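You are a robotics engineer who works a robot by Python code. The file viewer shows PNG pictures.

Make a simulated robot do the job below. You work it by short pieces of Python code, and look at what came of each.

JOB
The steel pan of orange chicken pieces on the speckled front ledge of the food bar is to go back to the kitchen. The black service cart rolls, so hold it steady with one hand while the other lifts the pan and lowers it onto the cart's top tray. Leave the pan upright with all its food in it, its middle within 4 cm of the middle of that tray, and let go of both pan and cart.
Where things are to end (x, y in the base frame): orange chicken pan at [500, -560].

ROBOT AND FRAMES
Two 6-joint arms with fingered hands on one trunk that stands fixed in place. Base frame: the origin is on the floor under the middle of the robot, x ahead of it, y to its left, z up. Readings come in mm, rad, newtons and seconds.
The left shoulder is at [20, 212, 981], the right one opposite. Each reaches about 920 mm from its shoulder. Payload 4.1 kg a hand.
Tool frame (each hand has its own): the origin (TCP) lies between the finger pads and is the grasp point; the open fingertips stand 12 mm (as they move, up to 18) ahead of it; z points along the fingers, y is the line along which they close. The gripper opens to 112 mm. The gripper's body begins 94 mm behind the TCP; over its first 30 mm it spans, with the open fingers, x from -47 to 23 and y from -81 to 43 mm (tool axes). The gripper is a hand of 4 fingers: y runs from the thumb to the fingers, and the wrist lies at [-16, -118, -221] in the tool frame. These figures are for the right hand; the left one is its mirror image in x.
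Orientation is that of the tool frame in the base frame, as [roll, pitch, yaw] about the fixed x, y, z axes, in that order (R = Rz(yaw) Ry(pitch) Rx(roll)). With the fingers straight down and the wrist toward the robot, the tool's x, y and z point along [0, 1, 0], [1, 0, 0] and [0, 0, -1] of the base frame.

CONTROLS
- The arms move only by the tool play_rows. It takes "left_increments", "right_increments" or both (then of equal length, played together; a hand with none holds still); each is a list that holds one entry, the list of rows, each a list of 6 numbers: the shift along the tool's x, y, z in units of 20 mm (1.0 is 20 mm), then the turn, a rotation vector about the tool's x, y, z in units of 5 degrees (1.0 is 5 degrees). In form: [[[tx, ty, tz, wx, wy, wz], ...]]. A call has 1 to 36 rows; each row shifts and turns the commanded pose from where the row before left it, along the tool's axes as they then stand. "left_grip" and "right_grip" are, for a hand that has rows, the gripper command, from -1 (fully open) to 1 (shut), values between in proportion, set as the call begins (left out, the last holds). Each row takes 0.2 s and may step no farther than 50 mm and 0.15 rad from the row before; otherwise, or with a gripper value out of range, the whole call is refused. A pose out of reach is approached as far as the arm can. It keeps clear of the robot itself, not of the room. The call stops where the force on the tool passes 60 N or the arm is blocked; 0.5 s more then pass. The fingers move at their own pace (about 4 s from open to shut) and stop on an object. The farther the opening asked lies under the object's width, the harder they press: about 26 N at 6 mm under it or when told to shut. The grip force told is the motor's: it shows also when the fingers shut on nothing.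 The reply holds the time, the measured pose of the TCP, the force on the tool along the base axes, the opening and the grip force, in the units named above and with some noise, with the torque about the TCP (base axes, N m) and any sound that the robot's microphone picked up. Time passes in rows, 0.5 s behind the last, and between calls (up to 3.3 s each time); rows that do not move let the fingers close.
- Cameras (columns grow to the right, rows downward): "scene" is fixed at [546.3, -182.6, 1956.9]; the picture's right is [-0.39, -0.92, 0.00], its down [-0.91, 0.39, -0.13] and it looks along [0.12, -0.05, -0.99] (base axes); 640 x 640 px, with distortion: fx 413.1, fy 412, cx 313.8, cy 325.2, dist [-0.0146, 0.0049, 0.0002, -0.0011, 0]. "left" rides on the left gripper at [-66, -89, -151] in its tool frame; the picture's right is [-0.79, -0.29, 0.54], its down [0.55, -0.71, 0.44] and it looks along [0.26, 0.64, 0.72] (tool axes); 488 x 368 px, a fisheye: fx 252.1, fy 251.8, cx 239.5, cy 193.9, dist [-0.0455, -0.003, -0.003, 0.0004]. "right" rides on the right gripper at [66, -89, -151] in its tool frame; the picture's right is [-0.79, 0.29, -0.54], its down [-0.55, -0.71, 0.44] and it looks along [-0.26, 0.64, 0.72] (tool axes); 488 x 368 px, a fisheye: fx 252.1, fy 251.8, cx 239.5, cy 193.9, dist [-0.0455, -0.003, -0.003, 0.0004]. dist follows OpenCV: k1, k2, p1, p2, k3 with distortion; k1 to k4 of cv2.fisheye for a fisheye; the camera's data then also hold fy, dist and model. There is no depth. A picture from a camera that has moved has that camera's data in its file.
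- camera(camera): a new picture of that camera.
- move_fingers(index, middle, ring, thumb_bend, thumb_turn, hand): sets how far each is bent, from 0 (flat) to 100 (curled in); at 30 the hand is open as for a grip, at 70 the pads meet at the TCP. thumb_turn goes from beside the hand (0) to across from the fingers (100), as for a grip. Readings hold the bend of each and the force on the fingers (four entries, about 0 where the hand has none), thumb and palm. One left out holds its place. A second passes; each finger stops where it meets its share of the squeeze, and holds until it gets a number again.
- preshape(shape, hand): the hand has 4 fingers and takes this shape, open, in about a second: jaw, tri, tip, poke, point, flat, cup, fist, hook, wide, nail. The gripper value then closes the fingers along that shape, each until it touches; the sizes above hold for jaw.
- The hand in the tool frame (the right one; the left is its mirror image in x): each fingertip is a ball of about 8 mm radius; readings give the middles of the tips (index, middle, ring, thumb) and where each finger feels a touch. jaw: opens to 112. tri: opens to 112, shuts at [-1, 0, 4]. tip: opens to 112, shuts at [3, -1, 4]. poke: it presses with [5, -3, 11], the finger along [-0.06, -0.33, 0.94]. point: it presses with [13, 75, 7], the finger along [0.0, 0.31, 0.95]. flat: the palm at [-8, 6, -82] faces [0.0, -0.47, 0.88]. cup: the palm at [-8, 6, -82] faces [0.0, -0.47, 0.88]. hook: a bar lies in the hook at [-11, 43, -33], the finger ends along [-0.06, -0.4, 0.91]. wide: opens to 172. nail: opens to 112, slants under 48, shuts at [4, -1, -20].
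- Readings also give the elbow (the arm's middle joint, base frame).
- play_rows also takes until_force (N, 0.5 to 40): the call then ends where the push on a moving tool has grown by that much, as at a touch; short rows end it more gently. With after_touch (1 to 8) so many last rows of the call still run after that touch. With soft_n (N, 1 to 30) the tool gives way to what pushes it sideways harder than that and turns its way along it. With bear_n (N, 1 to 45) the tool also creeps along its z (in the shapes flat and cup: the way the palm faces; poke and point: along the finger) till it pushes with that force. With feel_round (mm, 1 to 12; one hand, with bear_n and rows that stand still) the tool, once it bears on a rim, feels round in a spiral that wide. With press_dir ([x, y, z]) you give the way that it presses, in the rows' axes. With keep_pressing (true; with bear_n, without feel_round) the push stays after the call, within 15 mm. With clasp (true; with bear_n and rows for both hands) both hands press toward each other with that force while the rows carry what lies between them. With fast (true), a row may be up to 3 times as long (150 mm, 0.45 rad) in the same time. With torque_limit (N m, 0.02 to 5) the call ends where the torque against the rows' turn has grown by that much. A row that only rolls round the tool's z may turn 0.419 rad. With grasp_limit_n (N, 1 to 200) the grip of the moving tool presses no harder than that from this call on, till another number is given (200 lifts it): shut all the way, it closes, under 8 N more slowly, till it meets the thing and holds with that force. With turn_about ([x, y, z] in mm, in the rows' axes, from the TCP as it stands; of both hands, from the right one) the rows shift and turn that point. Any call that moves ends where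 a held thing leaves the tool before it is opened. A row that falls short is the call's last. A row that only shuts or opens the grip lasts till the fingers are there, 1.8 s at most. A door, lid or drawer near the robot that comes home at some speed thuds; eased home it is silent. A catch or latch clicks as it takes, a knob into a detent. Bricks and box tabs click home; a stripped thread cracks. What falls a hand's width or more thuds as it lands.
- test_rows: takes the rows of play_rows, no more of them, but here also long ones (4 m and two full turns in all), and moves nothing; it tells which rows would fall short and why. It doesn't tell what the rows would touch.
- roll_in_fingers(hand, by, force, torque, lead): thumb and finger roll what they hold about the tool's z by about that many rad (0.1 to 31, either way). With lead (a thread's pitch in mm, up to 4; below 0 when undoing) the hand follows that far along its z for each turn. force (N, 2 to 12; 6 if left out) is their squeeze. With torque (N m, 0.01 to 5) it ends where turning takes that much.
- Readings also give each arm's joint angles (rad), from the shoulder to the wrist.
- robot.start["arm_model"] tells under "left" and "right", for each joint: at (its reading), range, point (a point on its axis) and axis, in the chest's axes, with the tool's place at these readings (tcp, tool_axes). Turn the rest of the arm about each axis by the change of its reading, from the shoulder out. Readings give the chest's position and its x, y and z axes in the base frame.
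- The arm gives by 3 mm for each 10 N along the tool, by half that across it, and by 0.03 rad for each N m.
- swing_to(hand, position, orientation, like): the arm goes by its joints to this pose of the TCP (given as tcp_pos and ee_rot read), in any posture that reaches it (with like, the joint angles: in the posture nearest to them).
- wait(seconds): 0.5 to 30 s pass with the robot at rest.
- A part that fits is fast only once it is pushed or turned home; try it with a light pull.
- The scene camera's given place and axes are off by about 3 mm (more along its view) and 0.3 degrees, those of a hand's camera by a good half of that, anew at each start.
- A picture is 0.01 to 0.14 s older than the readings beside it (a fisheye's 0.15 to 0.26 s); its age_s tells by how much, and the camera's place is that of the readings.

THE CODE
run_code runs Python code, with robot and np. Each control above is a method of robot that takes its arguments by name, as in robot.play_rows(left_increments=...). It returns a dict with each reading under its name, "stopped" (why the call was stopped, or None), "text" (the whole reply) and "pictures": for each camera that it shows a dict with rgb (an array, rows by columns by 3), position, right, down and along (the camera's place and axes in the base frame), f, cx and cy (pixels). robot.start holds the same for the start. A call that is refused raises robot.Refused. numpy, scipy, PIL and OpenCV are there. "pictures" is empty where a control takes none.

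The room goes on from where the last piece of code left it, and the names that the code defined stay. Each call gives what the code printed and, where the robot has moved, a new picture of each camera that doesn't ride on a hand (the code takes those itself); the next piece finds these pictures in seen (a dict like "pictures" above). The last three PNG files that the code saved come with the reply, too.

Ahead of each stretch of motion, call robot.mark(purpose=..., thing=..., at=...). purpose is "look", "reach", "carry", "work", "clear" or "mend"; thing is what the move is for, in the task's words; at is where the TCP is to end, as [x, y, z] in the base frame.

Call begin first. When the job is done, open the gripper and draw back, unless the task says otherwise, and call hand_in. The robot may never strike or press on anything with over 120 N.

Request:
begin()

```text
The code runs in /workdir/runs/start0.
time: 0.0
left_tcp_pos: [387.1, -63.5, 1181.6]
left_ee_rot: [-3.141, -0.001, 1.067]
left_wrist_force: [0.0, 0.2, 0.1]
left_wrist_torque: [-0.01, 0.0, 0.02]
left_grip_width: 111.7
left_gripper_force: 0.0
left_shape: jaw
left_bend: [30.0, 30.0, 30.0, 30.0, 97.0]
left_finger forces: [0.0, 0.0, 0.1, 0.1, 0.0, 0.0]
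left_fingertips: [[-12.2, 62.7, 3.2], [10.7, 63.1, 3.7], [34.1, 64.2, 0.8], [-0.4, -63.8, 1.9]]
left_joint angles: [-1.016, 0.288, 0.0, 1.593, -0.555, 1.021, 0.651]
left_elbow: [91.5, 216.3, 1348.0]
right_tcp_pos: [362.8, -413.6, 1192.1]
right_ee_rot: [-3.14, -0.001, 1.069]
right_wrist_force: [0.4, -0.8, 0.2]
right_wrist_torque: [0.01, 0.01, 0.01]
right_grip_width: 111.6
right_gripper_force: 0.0
right_shape: jaw
right_bend: [30.0, 30.0, 30.0, 30.0, 97.0]
right_finger forces: [0.0, 0.0, 0.1, 0.1, 0.0, 0.0]
right_fingertips: [[10.8, 62.1, 3.7], [-10.7, 63.6, 3.9], [-33.3, 65.3, -0.4], [-0.5, -64.1, 1.9]]
right_joint angles: [-0.19, -0.23, 0.0, 1.763, -0.761, 1.171, 0.731]
right_elbow: [-30.9, -347.4, 1326.8]
chest position: [-0.3, 1.3, 979.8]
chest axes: [[1.0, 0.0, 0.0], [0.0, 1.0, 0.0], [0.0, 0.0, 1.0]]
at 0 s; pictures: scene
```

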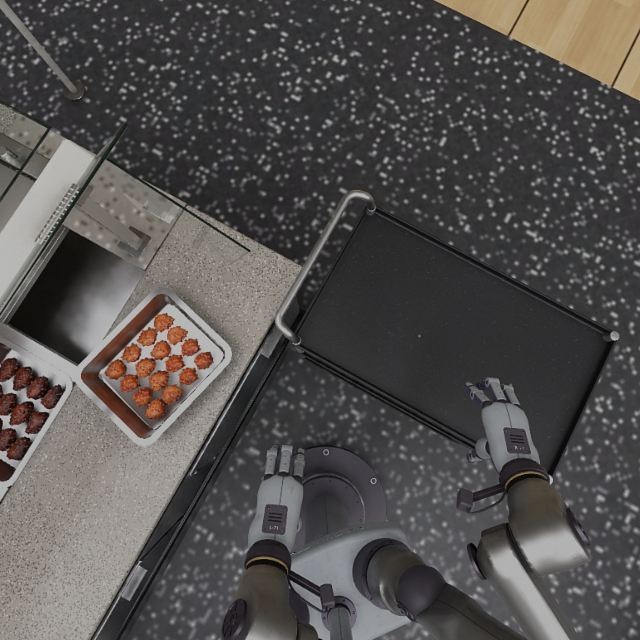

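```python
from PIL import Image
import cv2, json
print(robot.start.keys())
print(robot.start['arm_model'])
P={}
for c in ['scene','left','right']:
    r=robot.camera(camera=c)
    P[c]=r['pictures'][c]
    print({k:v for k,v in P[c].items() if k!='rgb'})
Image.fromarray(P['scene']['rgb']).resize((1280,1280),Image.LANCZOS).save('s.png')
Image.fromarray(P['left']['rgb']).resize((976,736),Image.LANCZOS).save('l.png')
Image.fromarray(P['right']['rgb']).resize((976,736),Image.LANCZOS).save('r.png')
```

```text
dict_keys(['stopped', 'text', 'time', 'left_tcp_pos', 'left_ee_rot', 'left_wrist_force', 'left_wrist_torque', 'left_grip_width', 'left_gripper_force', 'left_shape', 'left_bend', 'left_finger forces', 'left_fingertips', 'left_joint angles', 'left_elbow', 'right_tcp_pos', 'right_ee_rot', 'right_wrist_force', 'right_wrist_torque', 'right_grip_width', 'right_gripper_force', 'right_shape', 'right_bend', 'right_finger forces', 'right_fingertips', 'right_joint angles', 'right_elbow', 'chest position', 'chest axes', 'pictures', 'arm_model'])
{'left': {'at': [-1.01543, 0.28763, 0.0, 1.59296, -0.55484, 1.02119, 0.65083], 'range': [[-2.25147, 2.25147], [-1.46608, 2.05949], [0.0, 0.0], [0.03491, 2.56563], [-2.86234, 2.86234], [-2.00713, 2.00713], [-3.00197, 3.00197]], 'point': [[20.0, 156.6, -151.4], [20.0, 211.9, 0.0], [36.7, 223.4, 109.8], [94.0, 218.7, 366.5], [145.0, 144.0, 401.5], [291.3, 8.0, 422.6], [328.3, -12.3, 366.7]], 'axis': [[0.0, 0.3429, 0.9394], [0.8497, 0.4953, -0.1808], [0.0, 0.0, 0.0], [0.8497, 0.4953, -0.1808], [-0.5021, 0.8648, 0.0089], [0.8069, 0.4648, 0.3645], [-0.5276, 0.2895, 0.7987]], 'slides': [False, False, False, False, False, False, False], 'tcp': [387.0, -63.3, 201.2], 'tool_axes': [[0.481, 0.8767, -0.0001], [0.8767, -0.481, 0.0], [-0.0001, -0.0001,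 -1.0]]}, 'right': {'at': [-0.19059, -0.23108, 0.0, 1.76278, -0.76131, 1.17094, 0.73182], 'range': [[-2.25147, 2.25147], [-1.46608, 2.05949], [0.0, 0.0], [0.03491, 2.56563], [-2.86234, 2.86234], [-2.00713, 2.00713], [-3.00197, 3.00197]], 'point': [[20.0, -156.6, -151.4], [20.0, -211.9, 0.0], [-5.1, -253.7, 100.5], [-29.0, -347.9, 344.9], [57.8, -345.8, 388.1], [252.0, -371.3, 432.6], [289.0, -391.5, 376.7]], 'axis': [[0.0, 0.3429, -0.9394], [-0.1894, 0.9224, 0.3367], [0.0, 0.0, 0.0], [-0.1894, 0.9224, 0.3367], [0.9812, 0.1644, 0.1016], [-0.1106, 0.9089, -0.4021], [0.5278, -0.2891, -0.7987]], 'slides': [False, False, False, False, False, False, False], 'tcp': [363.6, -413.6, 211.3], 'tool_axes': [[0.4805, 0.877, 0.0], [0.877, -0.4805, 0.0], [0.0, 0.0001, -1.0]]}}
{'position': array([ 546.3, -182.6, 1956.9]), 'right': array([-0.3906, -0.9206,  0.    ]), 'down': array([-0.9131,  0.3874, -0.1271]), 'along': array([ 0.117 , -0.0497, -0.9919]), 'f': 413.1, 'cx': 313.8, 'cy': 325.2, 'fy': 412.0, 'dist': array([-0.0146,  0.0049,  0.0002, -0.0011,  0.    ]), 'model': 'radial', 'age_s': 0.044}
{'position': array([ 277.9,  -79.2, 1332.6]), 'right': array([-0.6319, -0.5578, -0.5381]), 'down': array([-0.3585,  0.8259, -0.4352]), 'along': array([ 0.6872, -0.0821, -0.7218]), 'f': 252.1, 'cx': 239.5, 'cy': 193.9, 'fy': 251.8, 'dist': array([-0.0455, -0.003 , -0.003 ,  0.0004]), 'model': 'fisheye', 'age_s': 0.217}
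{'position': array([ 317.4, -313.1, 1342. ]), 'right': array([-0.1304, -0.8324,  0.5388]), 'down': array([-0.8883, -0.1431, -0.4363]), 'along': array([ 0.4402, -0.5354, -0.7207]), 'f': 252.1, 'cx': 239.5, 'cy': 193.9, 'fy': 251.8, 'dist': array([-0.0455, -0.003 , -0.003 ,  0.0004]), 'model': 'fisheye', 'age_s': 0.201}
at 0 s; pictures: s.png, l.png, r.png
```

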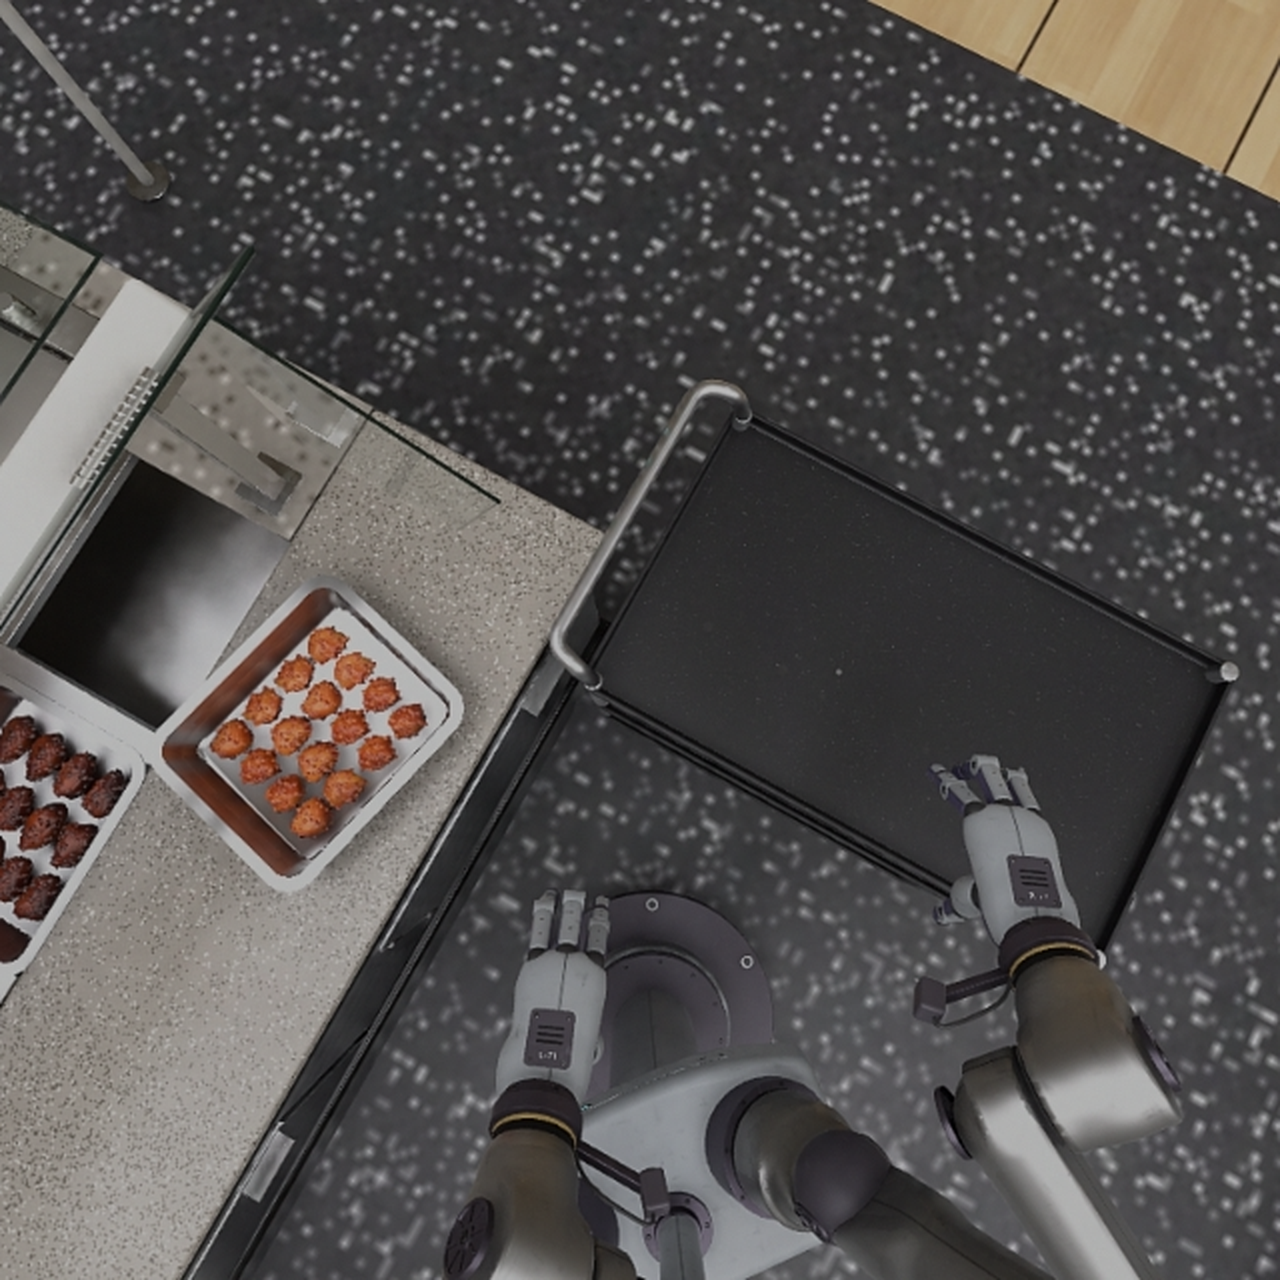

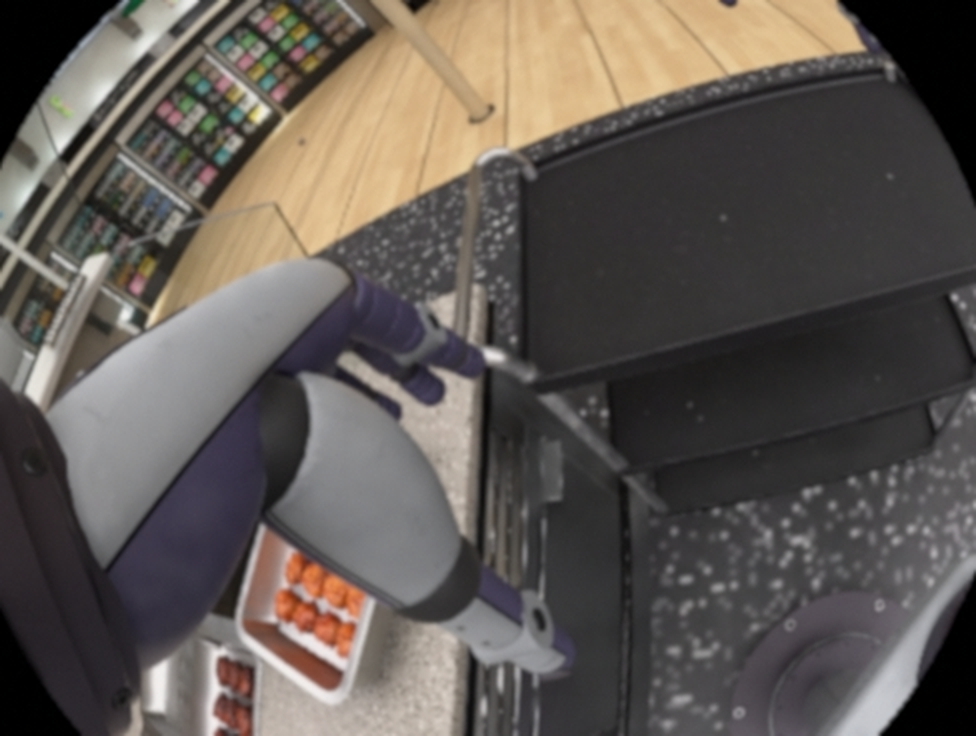

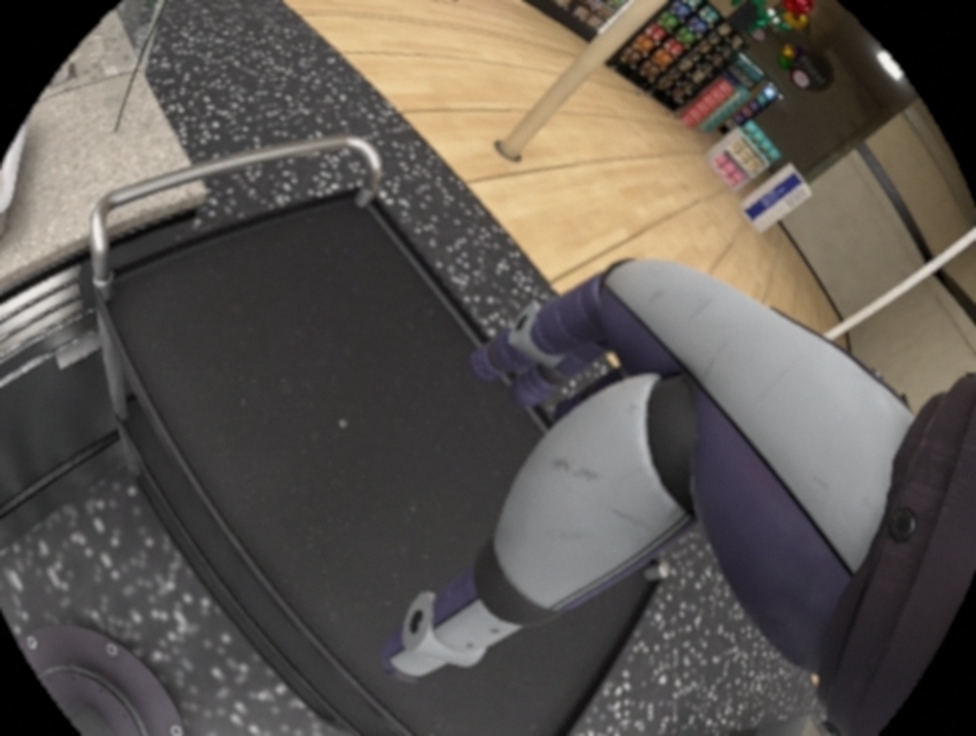

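```python
from scipy.spatial.transform import Rotation as Rot
def Kof(p): return np.array([[p['f'],0,p['cx']],[0,p['fy'],p['cy']],[0,0,1.]])
def Rof(p): return np.array([p['right'],p['down'],p['along']]).T
def ray(p,u,v):
    pt=np.array([[[u,v]]],float)
    if p['model']=='fisheye': n=cv2.fisheye.undistortPoints(pt,Kof(p),np.array(p['dist'],float))[0,0]
    else: n=cv2.undistortPoints(pt,Kof(p),np.array(p['dist'],float))[0,0]
    d=Rof(p)@np.array([n[0],n[1],1]); return np.array(p['position'],float),d/np.linalg.norm(d)
def proj(p,X):
    X=np.atleast_2d(np.array(X,float)); c=(X-p['position'])@Rof(p)
    if p['model']=='fisheye':
        r=np.hypot(c[:,0],c[:,1]); th=np.arctan2(r,c[:,2]); k=p['dist']
        td=th*(1+k[0]*th**2+k[1]*th**4+k[2]*th**6+k[3]*th**8)
        return np.c_[p['f']*td*c[:,0]/r+p['cx'],p['fy']*td*c[:,1]/r+p['cy']]
    return cv2.projectPoints(c.reshape(-1,1,3),np.zeros(3),np.zeros(3),Kof(p),np.array(p['dist'],float))[0][:,0]
def onz(p,u,v,z):
    o,d=ray(p,u,v); return o+d*(z-o[2])/d[2]
def tri(*obs):
    A=np.zeros((3,3));b=np.zeros(3);rs=[]
    for p,u,v in obs:
        o,d=ray(p,u,v);M=np.eye(3)-np.outer(d,d);A+=M;b+=M@o;rs.append((o,M))
    X=np.linalg.solve(A,b); return X.round(1),[round(float(np.linalg.norm(M@(X-o))),1) for o,M in rs]
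def crop(p,box,s,name,gamma=1.0,grid=20,pts=None):
    x0,y0,x1,y1=box
    im=p['rgb'][y0:y1,x0:x1]
    im=(255*(im/255.)**gamma).astype(np.uint8)
    im=cv2.resize(im,None,fx=s,fy=s,interpolation=cv2.INTER_CUBIC)
    if grid:
        for x in range((x0//grid+1)*grid,x1,grid):
            X=int((x-x0+.5)*s); cv2.line(im,(X,0),(X,8),(255,255,0),1); cv2.putText(im,str(x),(X-12,20),0,0.4,(255,255,0),1)
        for y in range((y0//grid+1)*grid,y1,grid):
            Y=int((y-y0+.5)*s); cv2.line(im,(0,Y),(8,Y),(255,255,0),1); cv2.putText(im,str(y),(10,Y+4),0,0.4,(255,255,0),1)
    if pts is not None:
        for q in proj(p,pts):
            cv2.circle(im,(int((q[0]-x0+.5)*s),int((q[1]-y0+.5)*s)),1,(0,255,0),-1)
    Image.fromarray(im).save(name)
crop(P['scene'],(60,270,250,460),6,'a.png')
crop(P['left'],(100,240,210,368),8,'b.png')
crop(P['scene'],(250,170,640,520),3,'c.png',gamma=0.6)
```

```text
at 0 s; pictures: a.png, b.png, c.png
```

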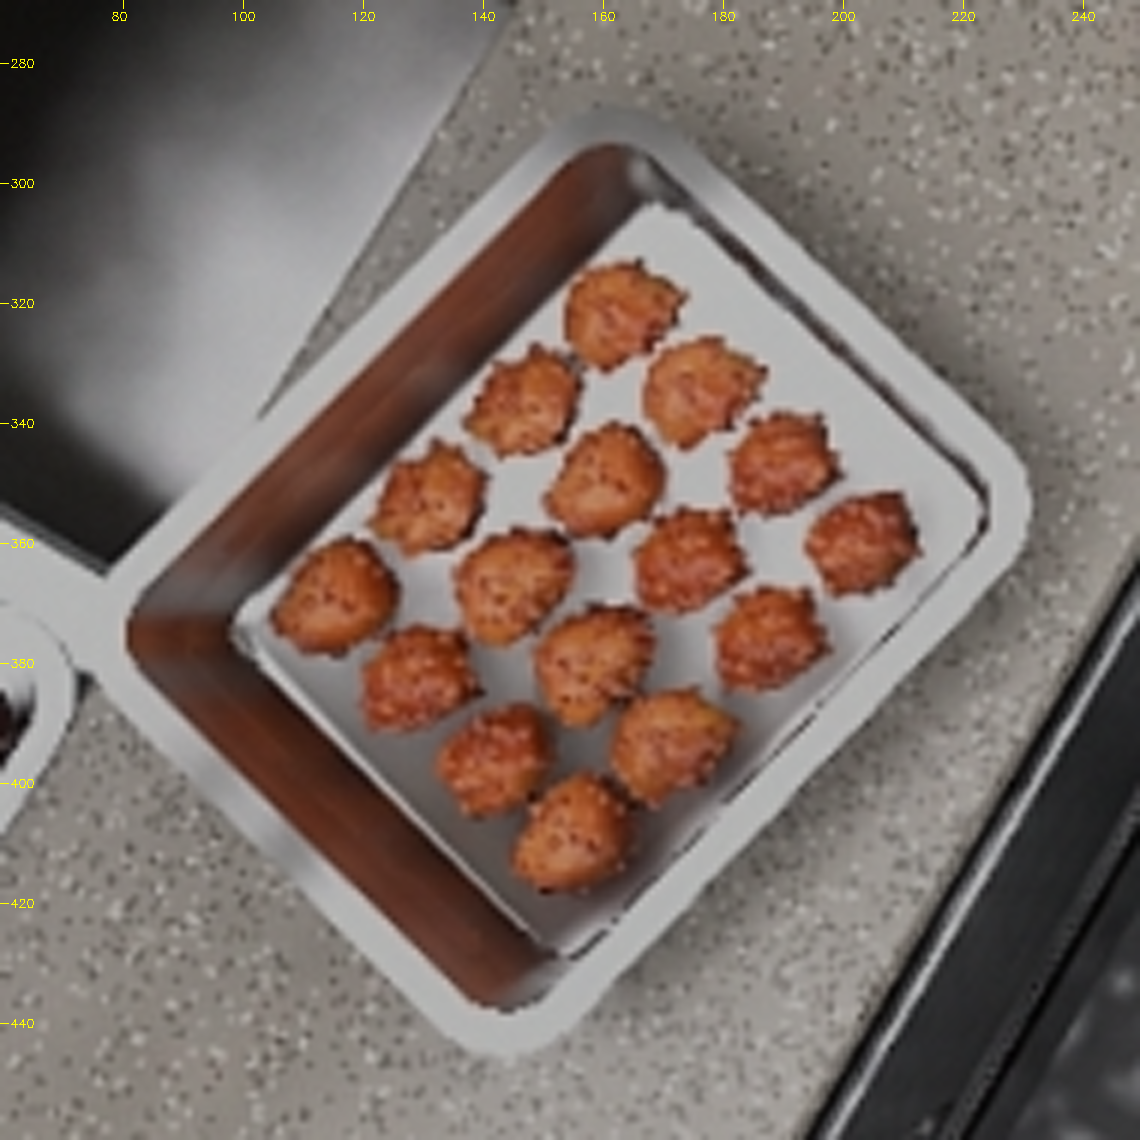

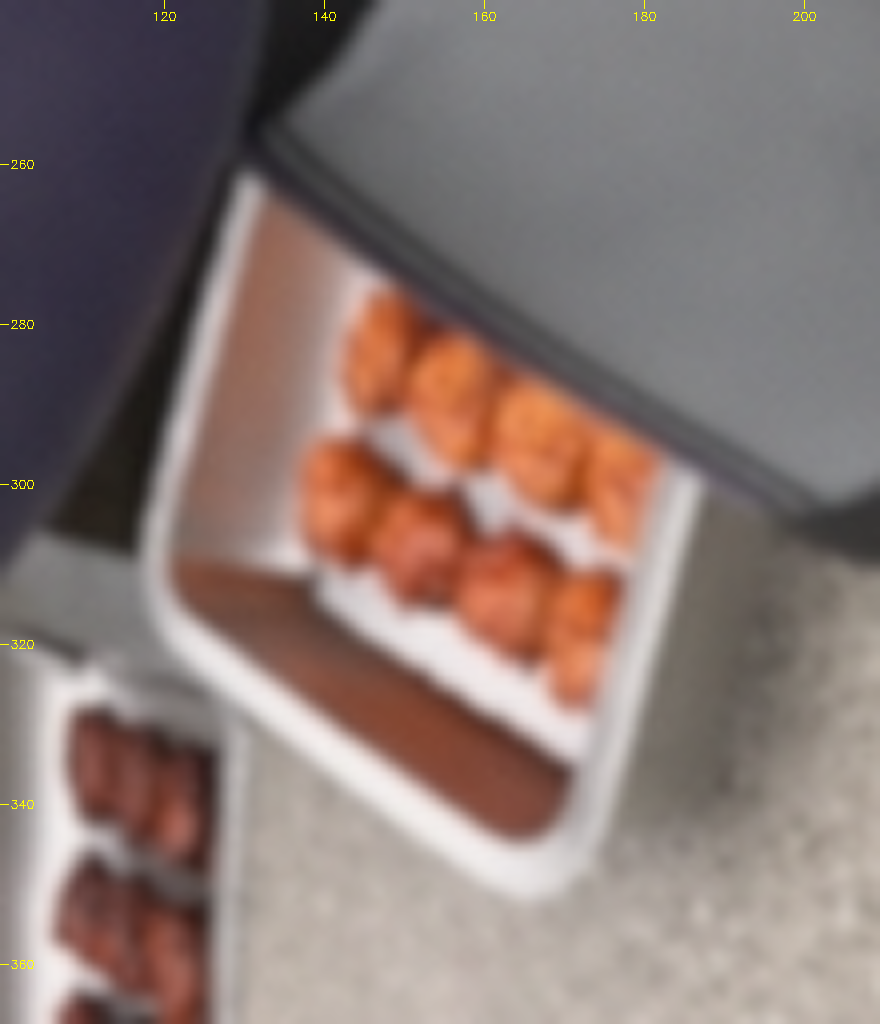

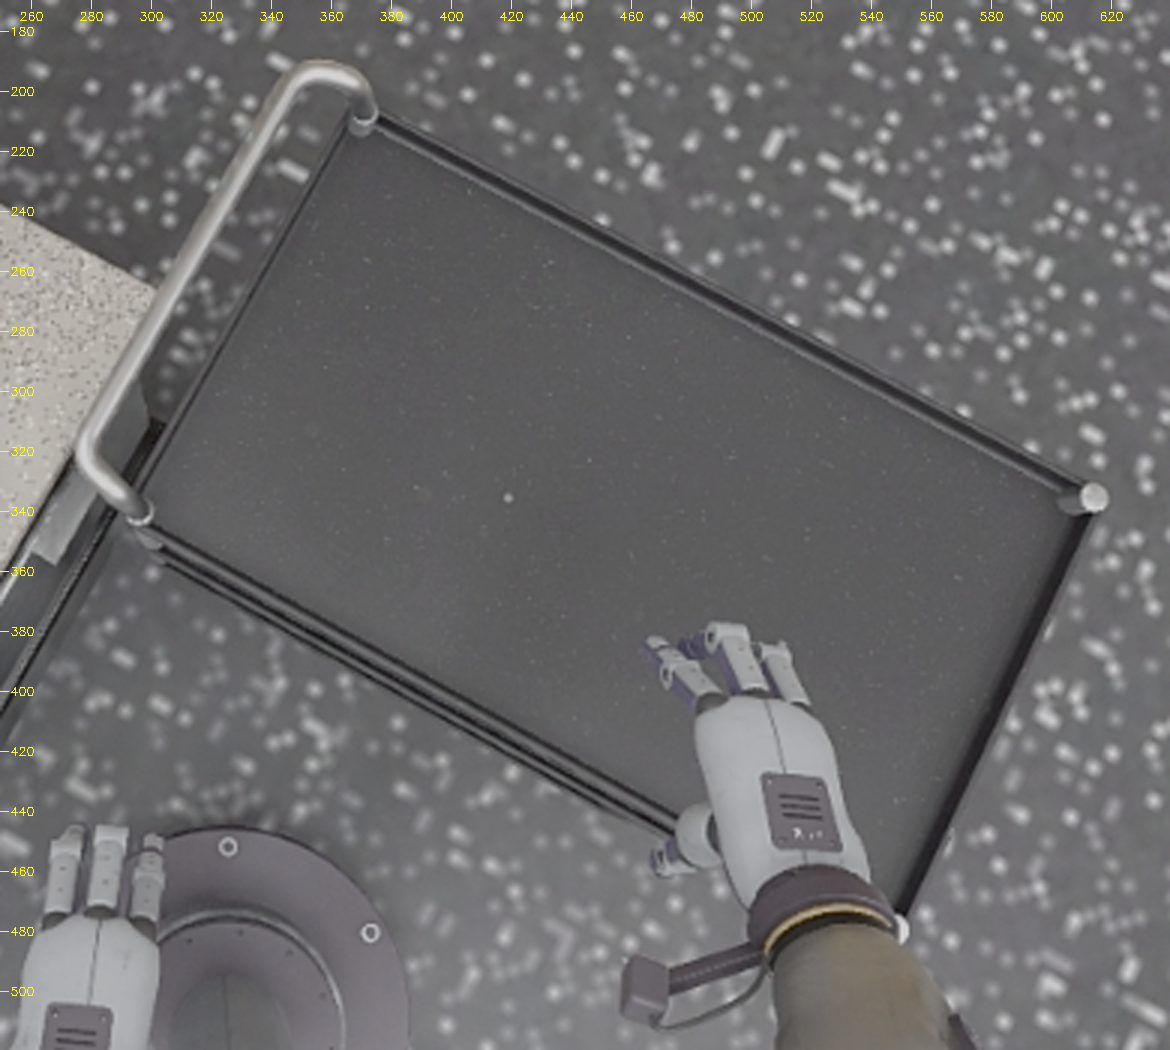

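```python
S,L,R=P['scene'],P['left'],P['right']
print('pan inner corner near',tri((S,143,437.5),(L,164.5,344.5)))
print('pan outer corner near',tri((S,143,445),(L,166.5,351.5)))
print('pan inner corner left',tri((S,80.5,376),(L,121,313)))
print('pan bottom corner left',tri((S,99,374),(L,139,312)))
print('piece',tri((S,115,368.5),(L,142.5,302)),tri((S,129,382.5),(L,152,308)),tri((S,142,396),(L,162.5,314)))
print('speck',tri((S,419,335.3),(R,171.2,211.5)),tri((S,419,335.3),(L,361.5,108.7)),tri((S,419,335.3),(L,361.5,108.7),(R,171.2,211.5)))
print('far right post',tri((S,614,335),(R,329,285)),tri((S,614,335),(L,445,33)))
print('near left post',tri((S,296,341),(R,51.5,139),(L,265,186)))
print('far left post',tri((S,371,208),(R,184,96),(L,265,85)))
print('handle near corner',tri((S,279,320),(R,51,102)))
print('handle far corner',tri((S,351,194),(R,177,72),(L,243,78)))
print('ledge corner',tri((S,303,266),(R,103.5,95),(L,242,141)))
print('glass tip',tri((S,249,250),(R,58,65)))
print('glass tip',tri((S,249,250),(L,137.5,102)))
crop(R,(0,0,244,184),5,'a.png')
crop(L,(0,40,300,240),4,'b.png')
crop(S,(0,100,320,380),4,'c.png')
```

```text
pan inner corner near (array([574.7, 246.9, 950.4]), [0.8, 0.8])
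pan outer corner near (array([558.1, 252.9, 951.4]), [1.2, 1.2])
pan inner corner left (array([773.3, 340.3, 941.8]), [0.3, 0.3])
pan bottom corner left (array([772.3, 322.2, 886.2]), [1.2, 1.2])
piece (array([765.8, 274.4, 901.1]), [0.4, 0.4]) (array([718. , 253. , 903.5]), [0.8, 0.8]) (array([673.3, 233.4, 904.5]), [0.4, 0.4])
speck (array([ 541. , -485.4,  852.6]), [2.4, 2.4]) (array([ 542.4, -485.9,  852.9]), [2.5, 2.5]) (array([ 541.9, -484.7,  853.1]), [3.1, 2.2, 2.0])
far right post (array([ 337.2, -973.9,  853.8]), [3.1, 3.1]) (array([ 337.8, -962.4,  872.5]), [0.1, 0.1])
near left post (array([ 653.4, -177.3,  881.9]), [0.5, 1.1, 0.8])
far left post (array([ 915.2, -509.3,  867.9]), [1.6, 3.0, 2.8])
handle near corner (array([ 711.8, -157.3,  937.1]), [1.9, 1.9])
handle far corner (array([ 942.7, -461.6,  935.1]), [5.5, 5.0, 8.3])
ledge corner (array([ 834.3, -271.9,  869.4]), [1.7, 2.7, 2.2])
glass tip (array([ 905. , -128. ,  906.3]), [32.3, 32.3])
glass tip (array([ 819.8, -161.9, 1190. ]), [1.8, 1.8])
at 0 s; pictures: a.png, b.png, c.png
```

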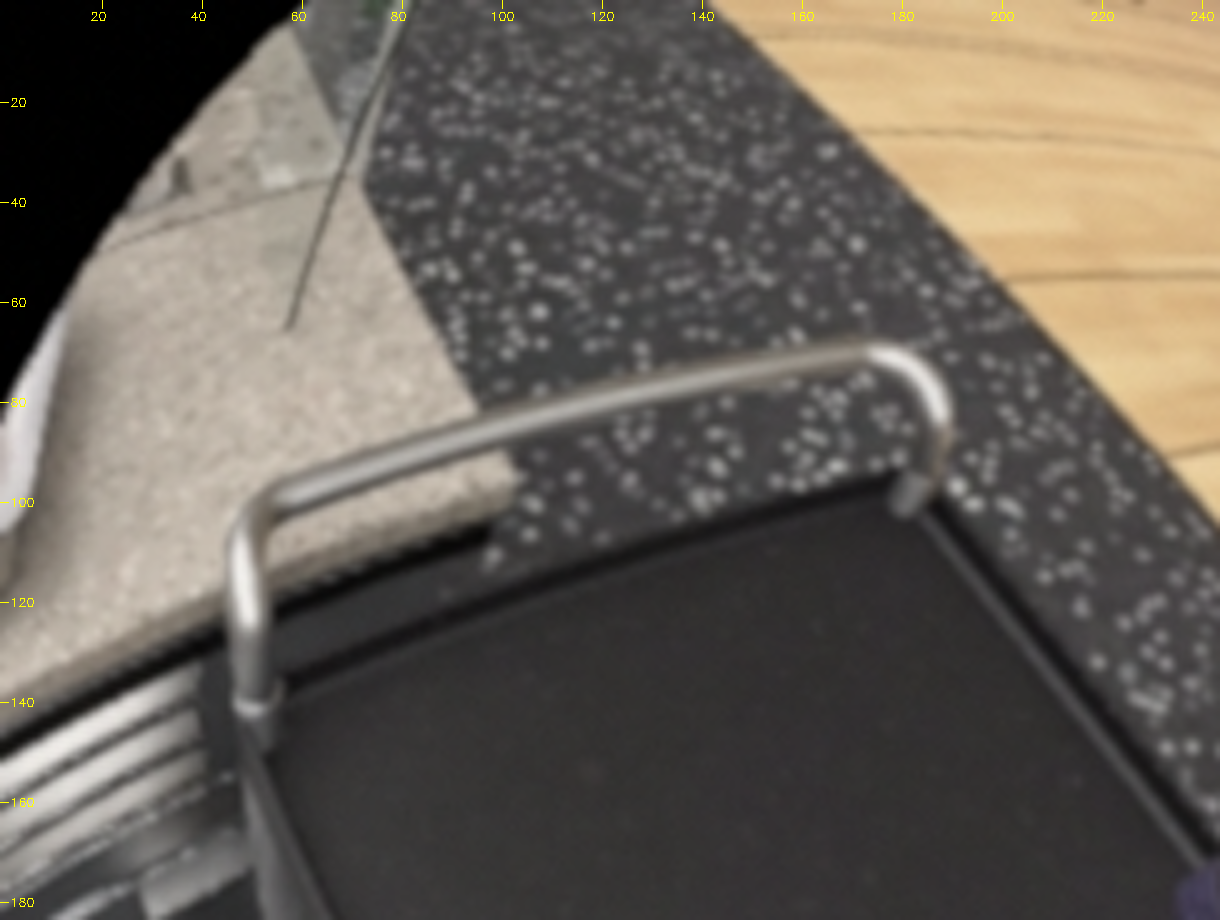

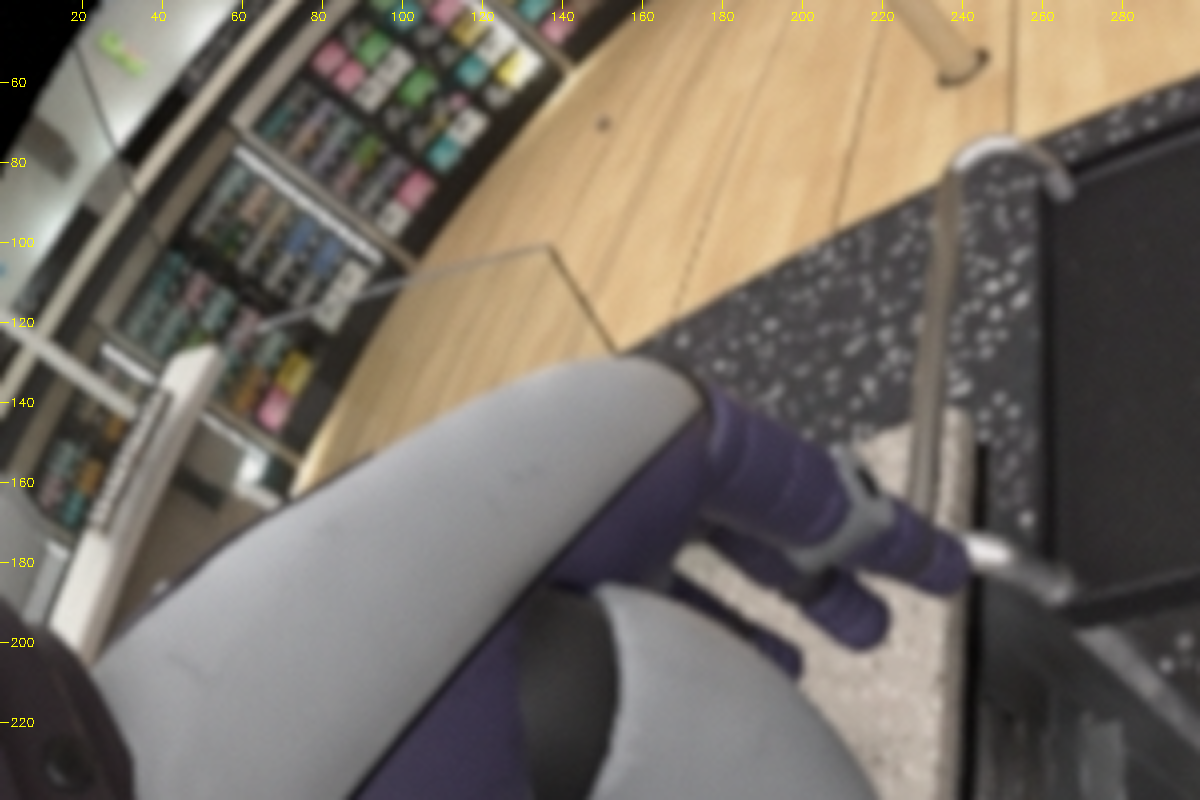

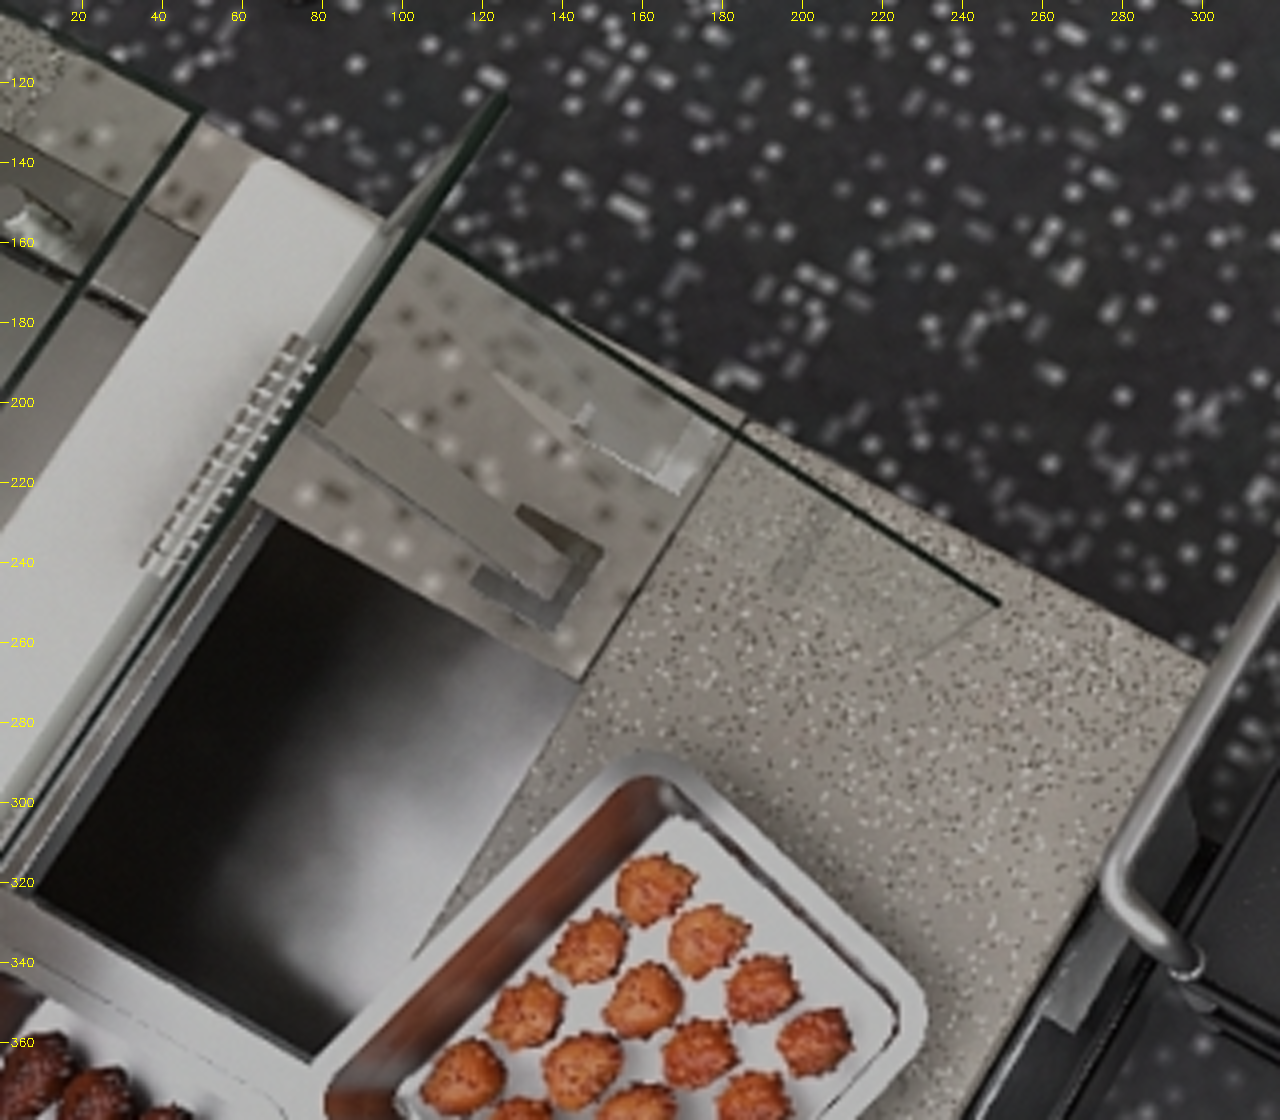

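```python
def ortho(p,z,xr,yr,res,name=None,gamma=1,grid=50,pts=None):
    # up = +x, left = +y
    xs=np.arange(xr[1],xr[0],-res); ys=np.arange(yr[1],yr[0],-res)
    X,Y=np.meshgrid(xs,ys,indexing='ij')
    uv=proj(p,np.c_[X.ravel(),Y.ravel(),np.full(X.size,z)]).reshape(*X.shape,2).astype(np.float32)
    im=cv2.remap(p['rgb'],uv[...,0],uv[...,1],cv2.INTER_CUBIC)
    im=(255*(im/255.)**gamma).astype(np.uint8)
    if grid:
        for x in range(int(np.ceil(xr[0]/grid))*grid,xr[1],grid):
            r=int((xr[1]-x)/res); cv2.putText(im,str(x),(2,r+4),0,0.4,(255,255,0),1)
            for y in range(int(np.ceil(yr[0]/grid))*grid,yr[1],grid):
                c=int((yr[1]-y)/res); cv2.drawMarker(im,(c,r),(0,255,255),cv2.MARKER_CROSS,6,1)
        for y in range(int(np.ceil(yr[0]/grid))*grid,yr[1],grid):
            c=int((yr[1]-y)/res); cv2.putText(im,str(y),(c-14,12),0,0.4,(255,255,0),1)
    if pts is not None:
        for q in pts: cv2.circle(im,(int((yr[1]-q[1])/res),int((xr[1]-q[0])/res)),2,(0,255,0),-1)
    if name: Image.fromarray(im).save(name)
    return im
ortho(S,947,(500,950),(-60,420),0.45,'a.png')
ortho(S,875,(-100,1150),(-1100,700),1.4,'b.png',gamma=0.7,grid=100)
for n,uv in dict(nl=(296,341),fl=(371,208),fr=(614,335),nr=(548,479)).items(): print(n,onz(S,*uv,880).round())
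```

```text
nl [ 653. -177.  880.]
fl [ 910. -507.  880.]
fr [ 339. -957.  880.]
nr [  81. -628.  880.]
at 0 s; pictures: a.png, b.png
```

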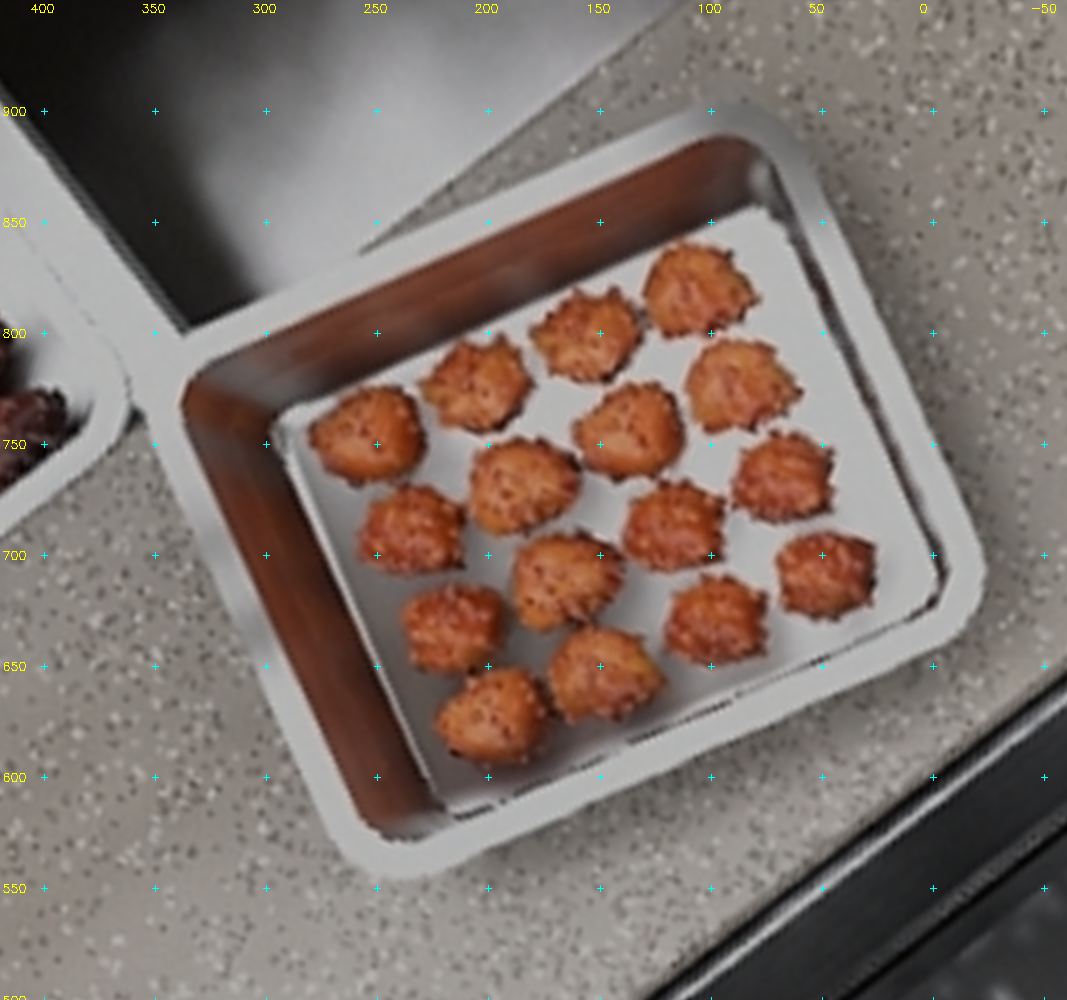

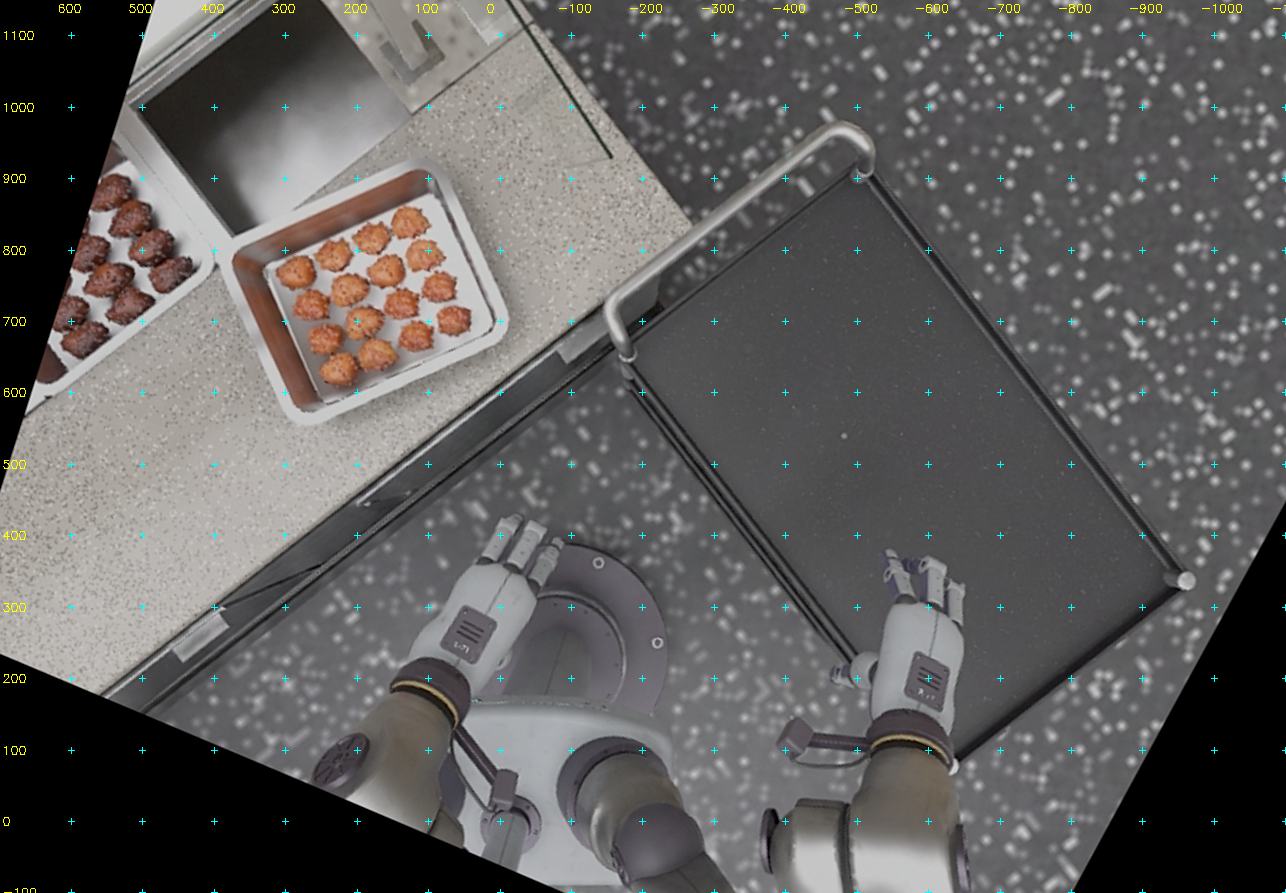

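```python
# average several still pictures to lower the grain
def avg(c,n=6):
    ps=[robot.camera(camera=c)['pictures'][c] for _ in range(n)]
    p=dict(ps[-1]); p['rgb']=np.mean([q['rgb'] for q in ps],0).round().astype(np.uint8)
    for k in ['position','right','down','along']: p[k]=np.mean([q[k] for q in ps],0)
    return p
S,L,R=avg('scene'),avg('left'),avg('right')
S0,L0,R0=S,L,R
crop(R,(30,120,260,368),4,'a.png',gamma=0.55)
crop(L,(240,20,488,270),4,'b.png',gamma=0.55)
crop(R,(180,110,488,368),4,'c.png',gamma=0.7)
```

```text
at 0 s; pictures: a.png, b.png, c.png
```

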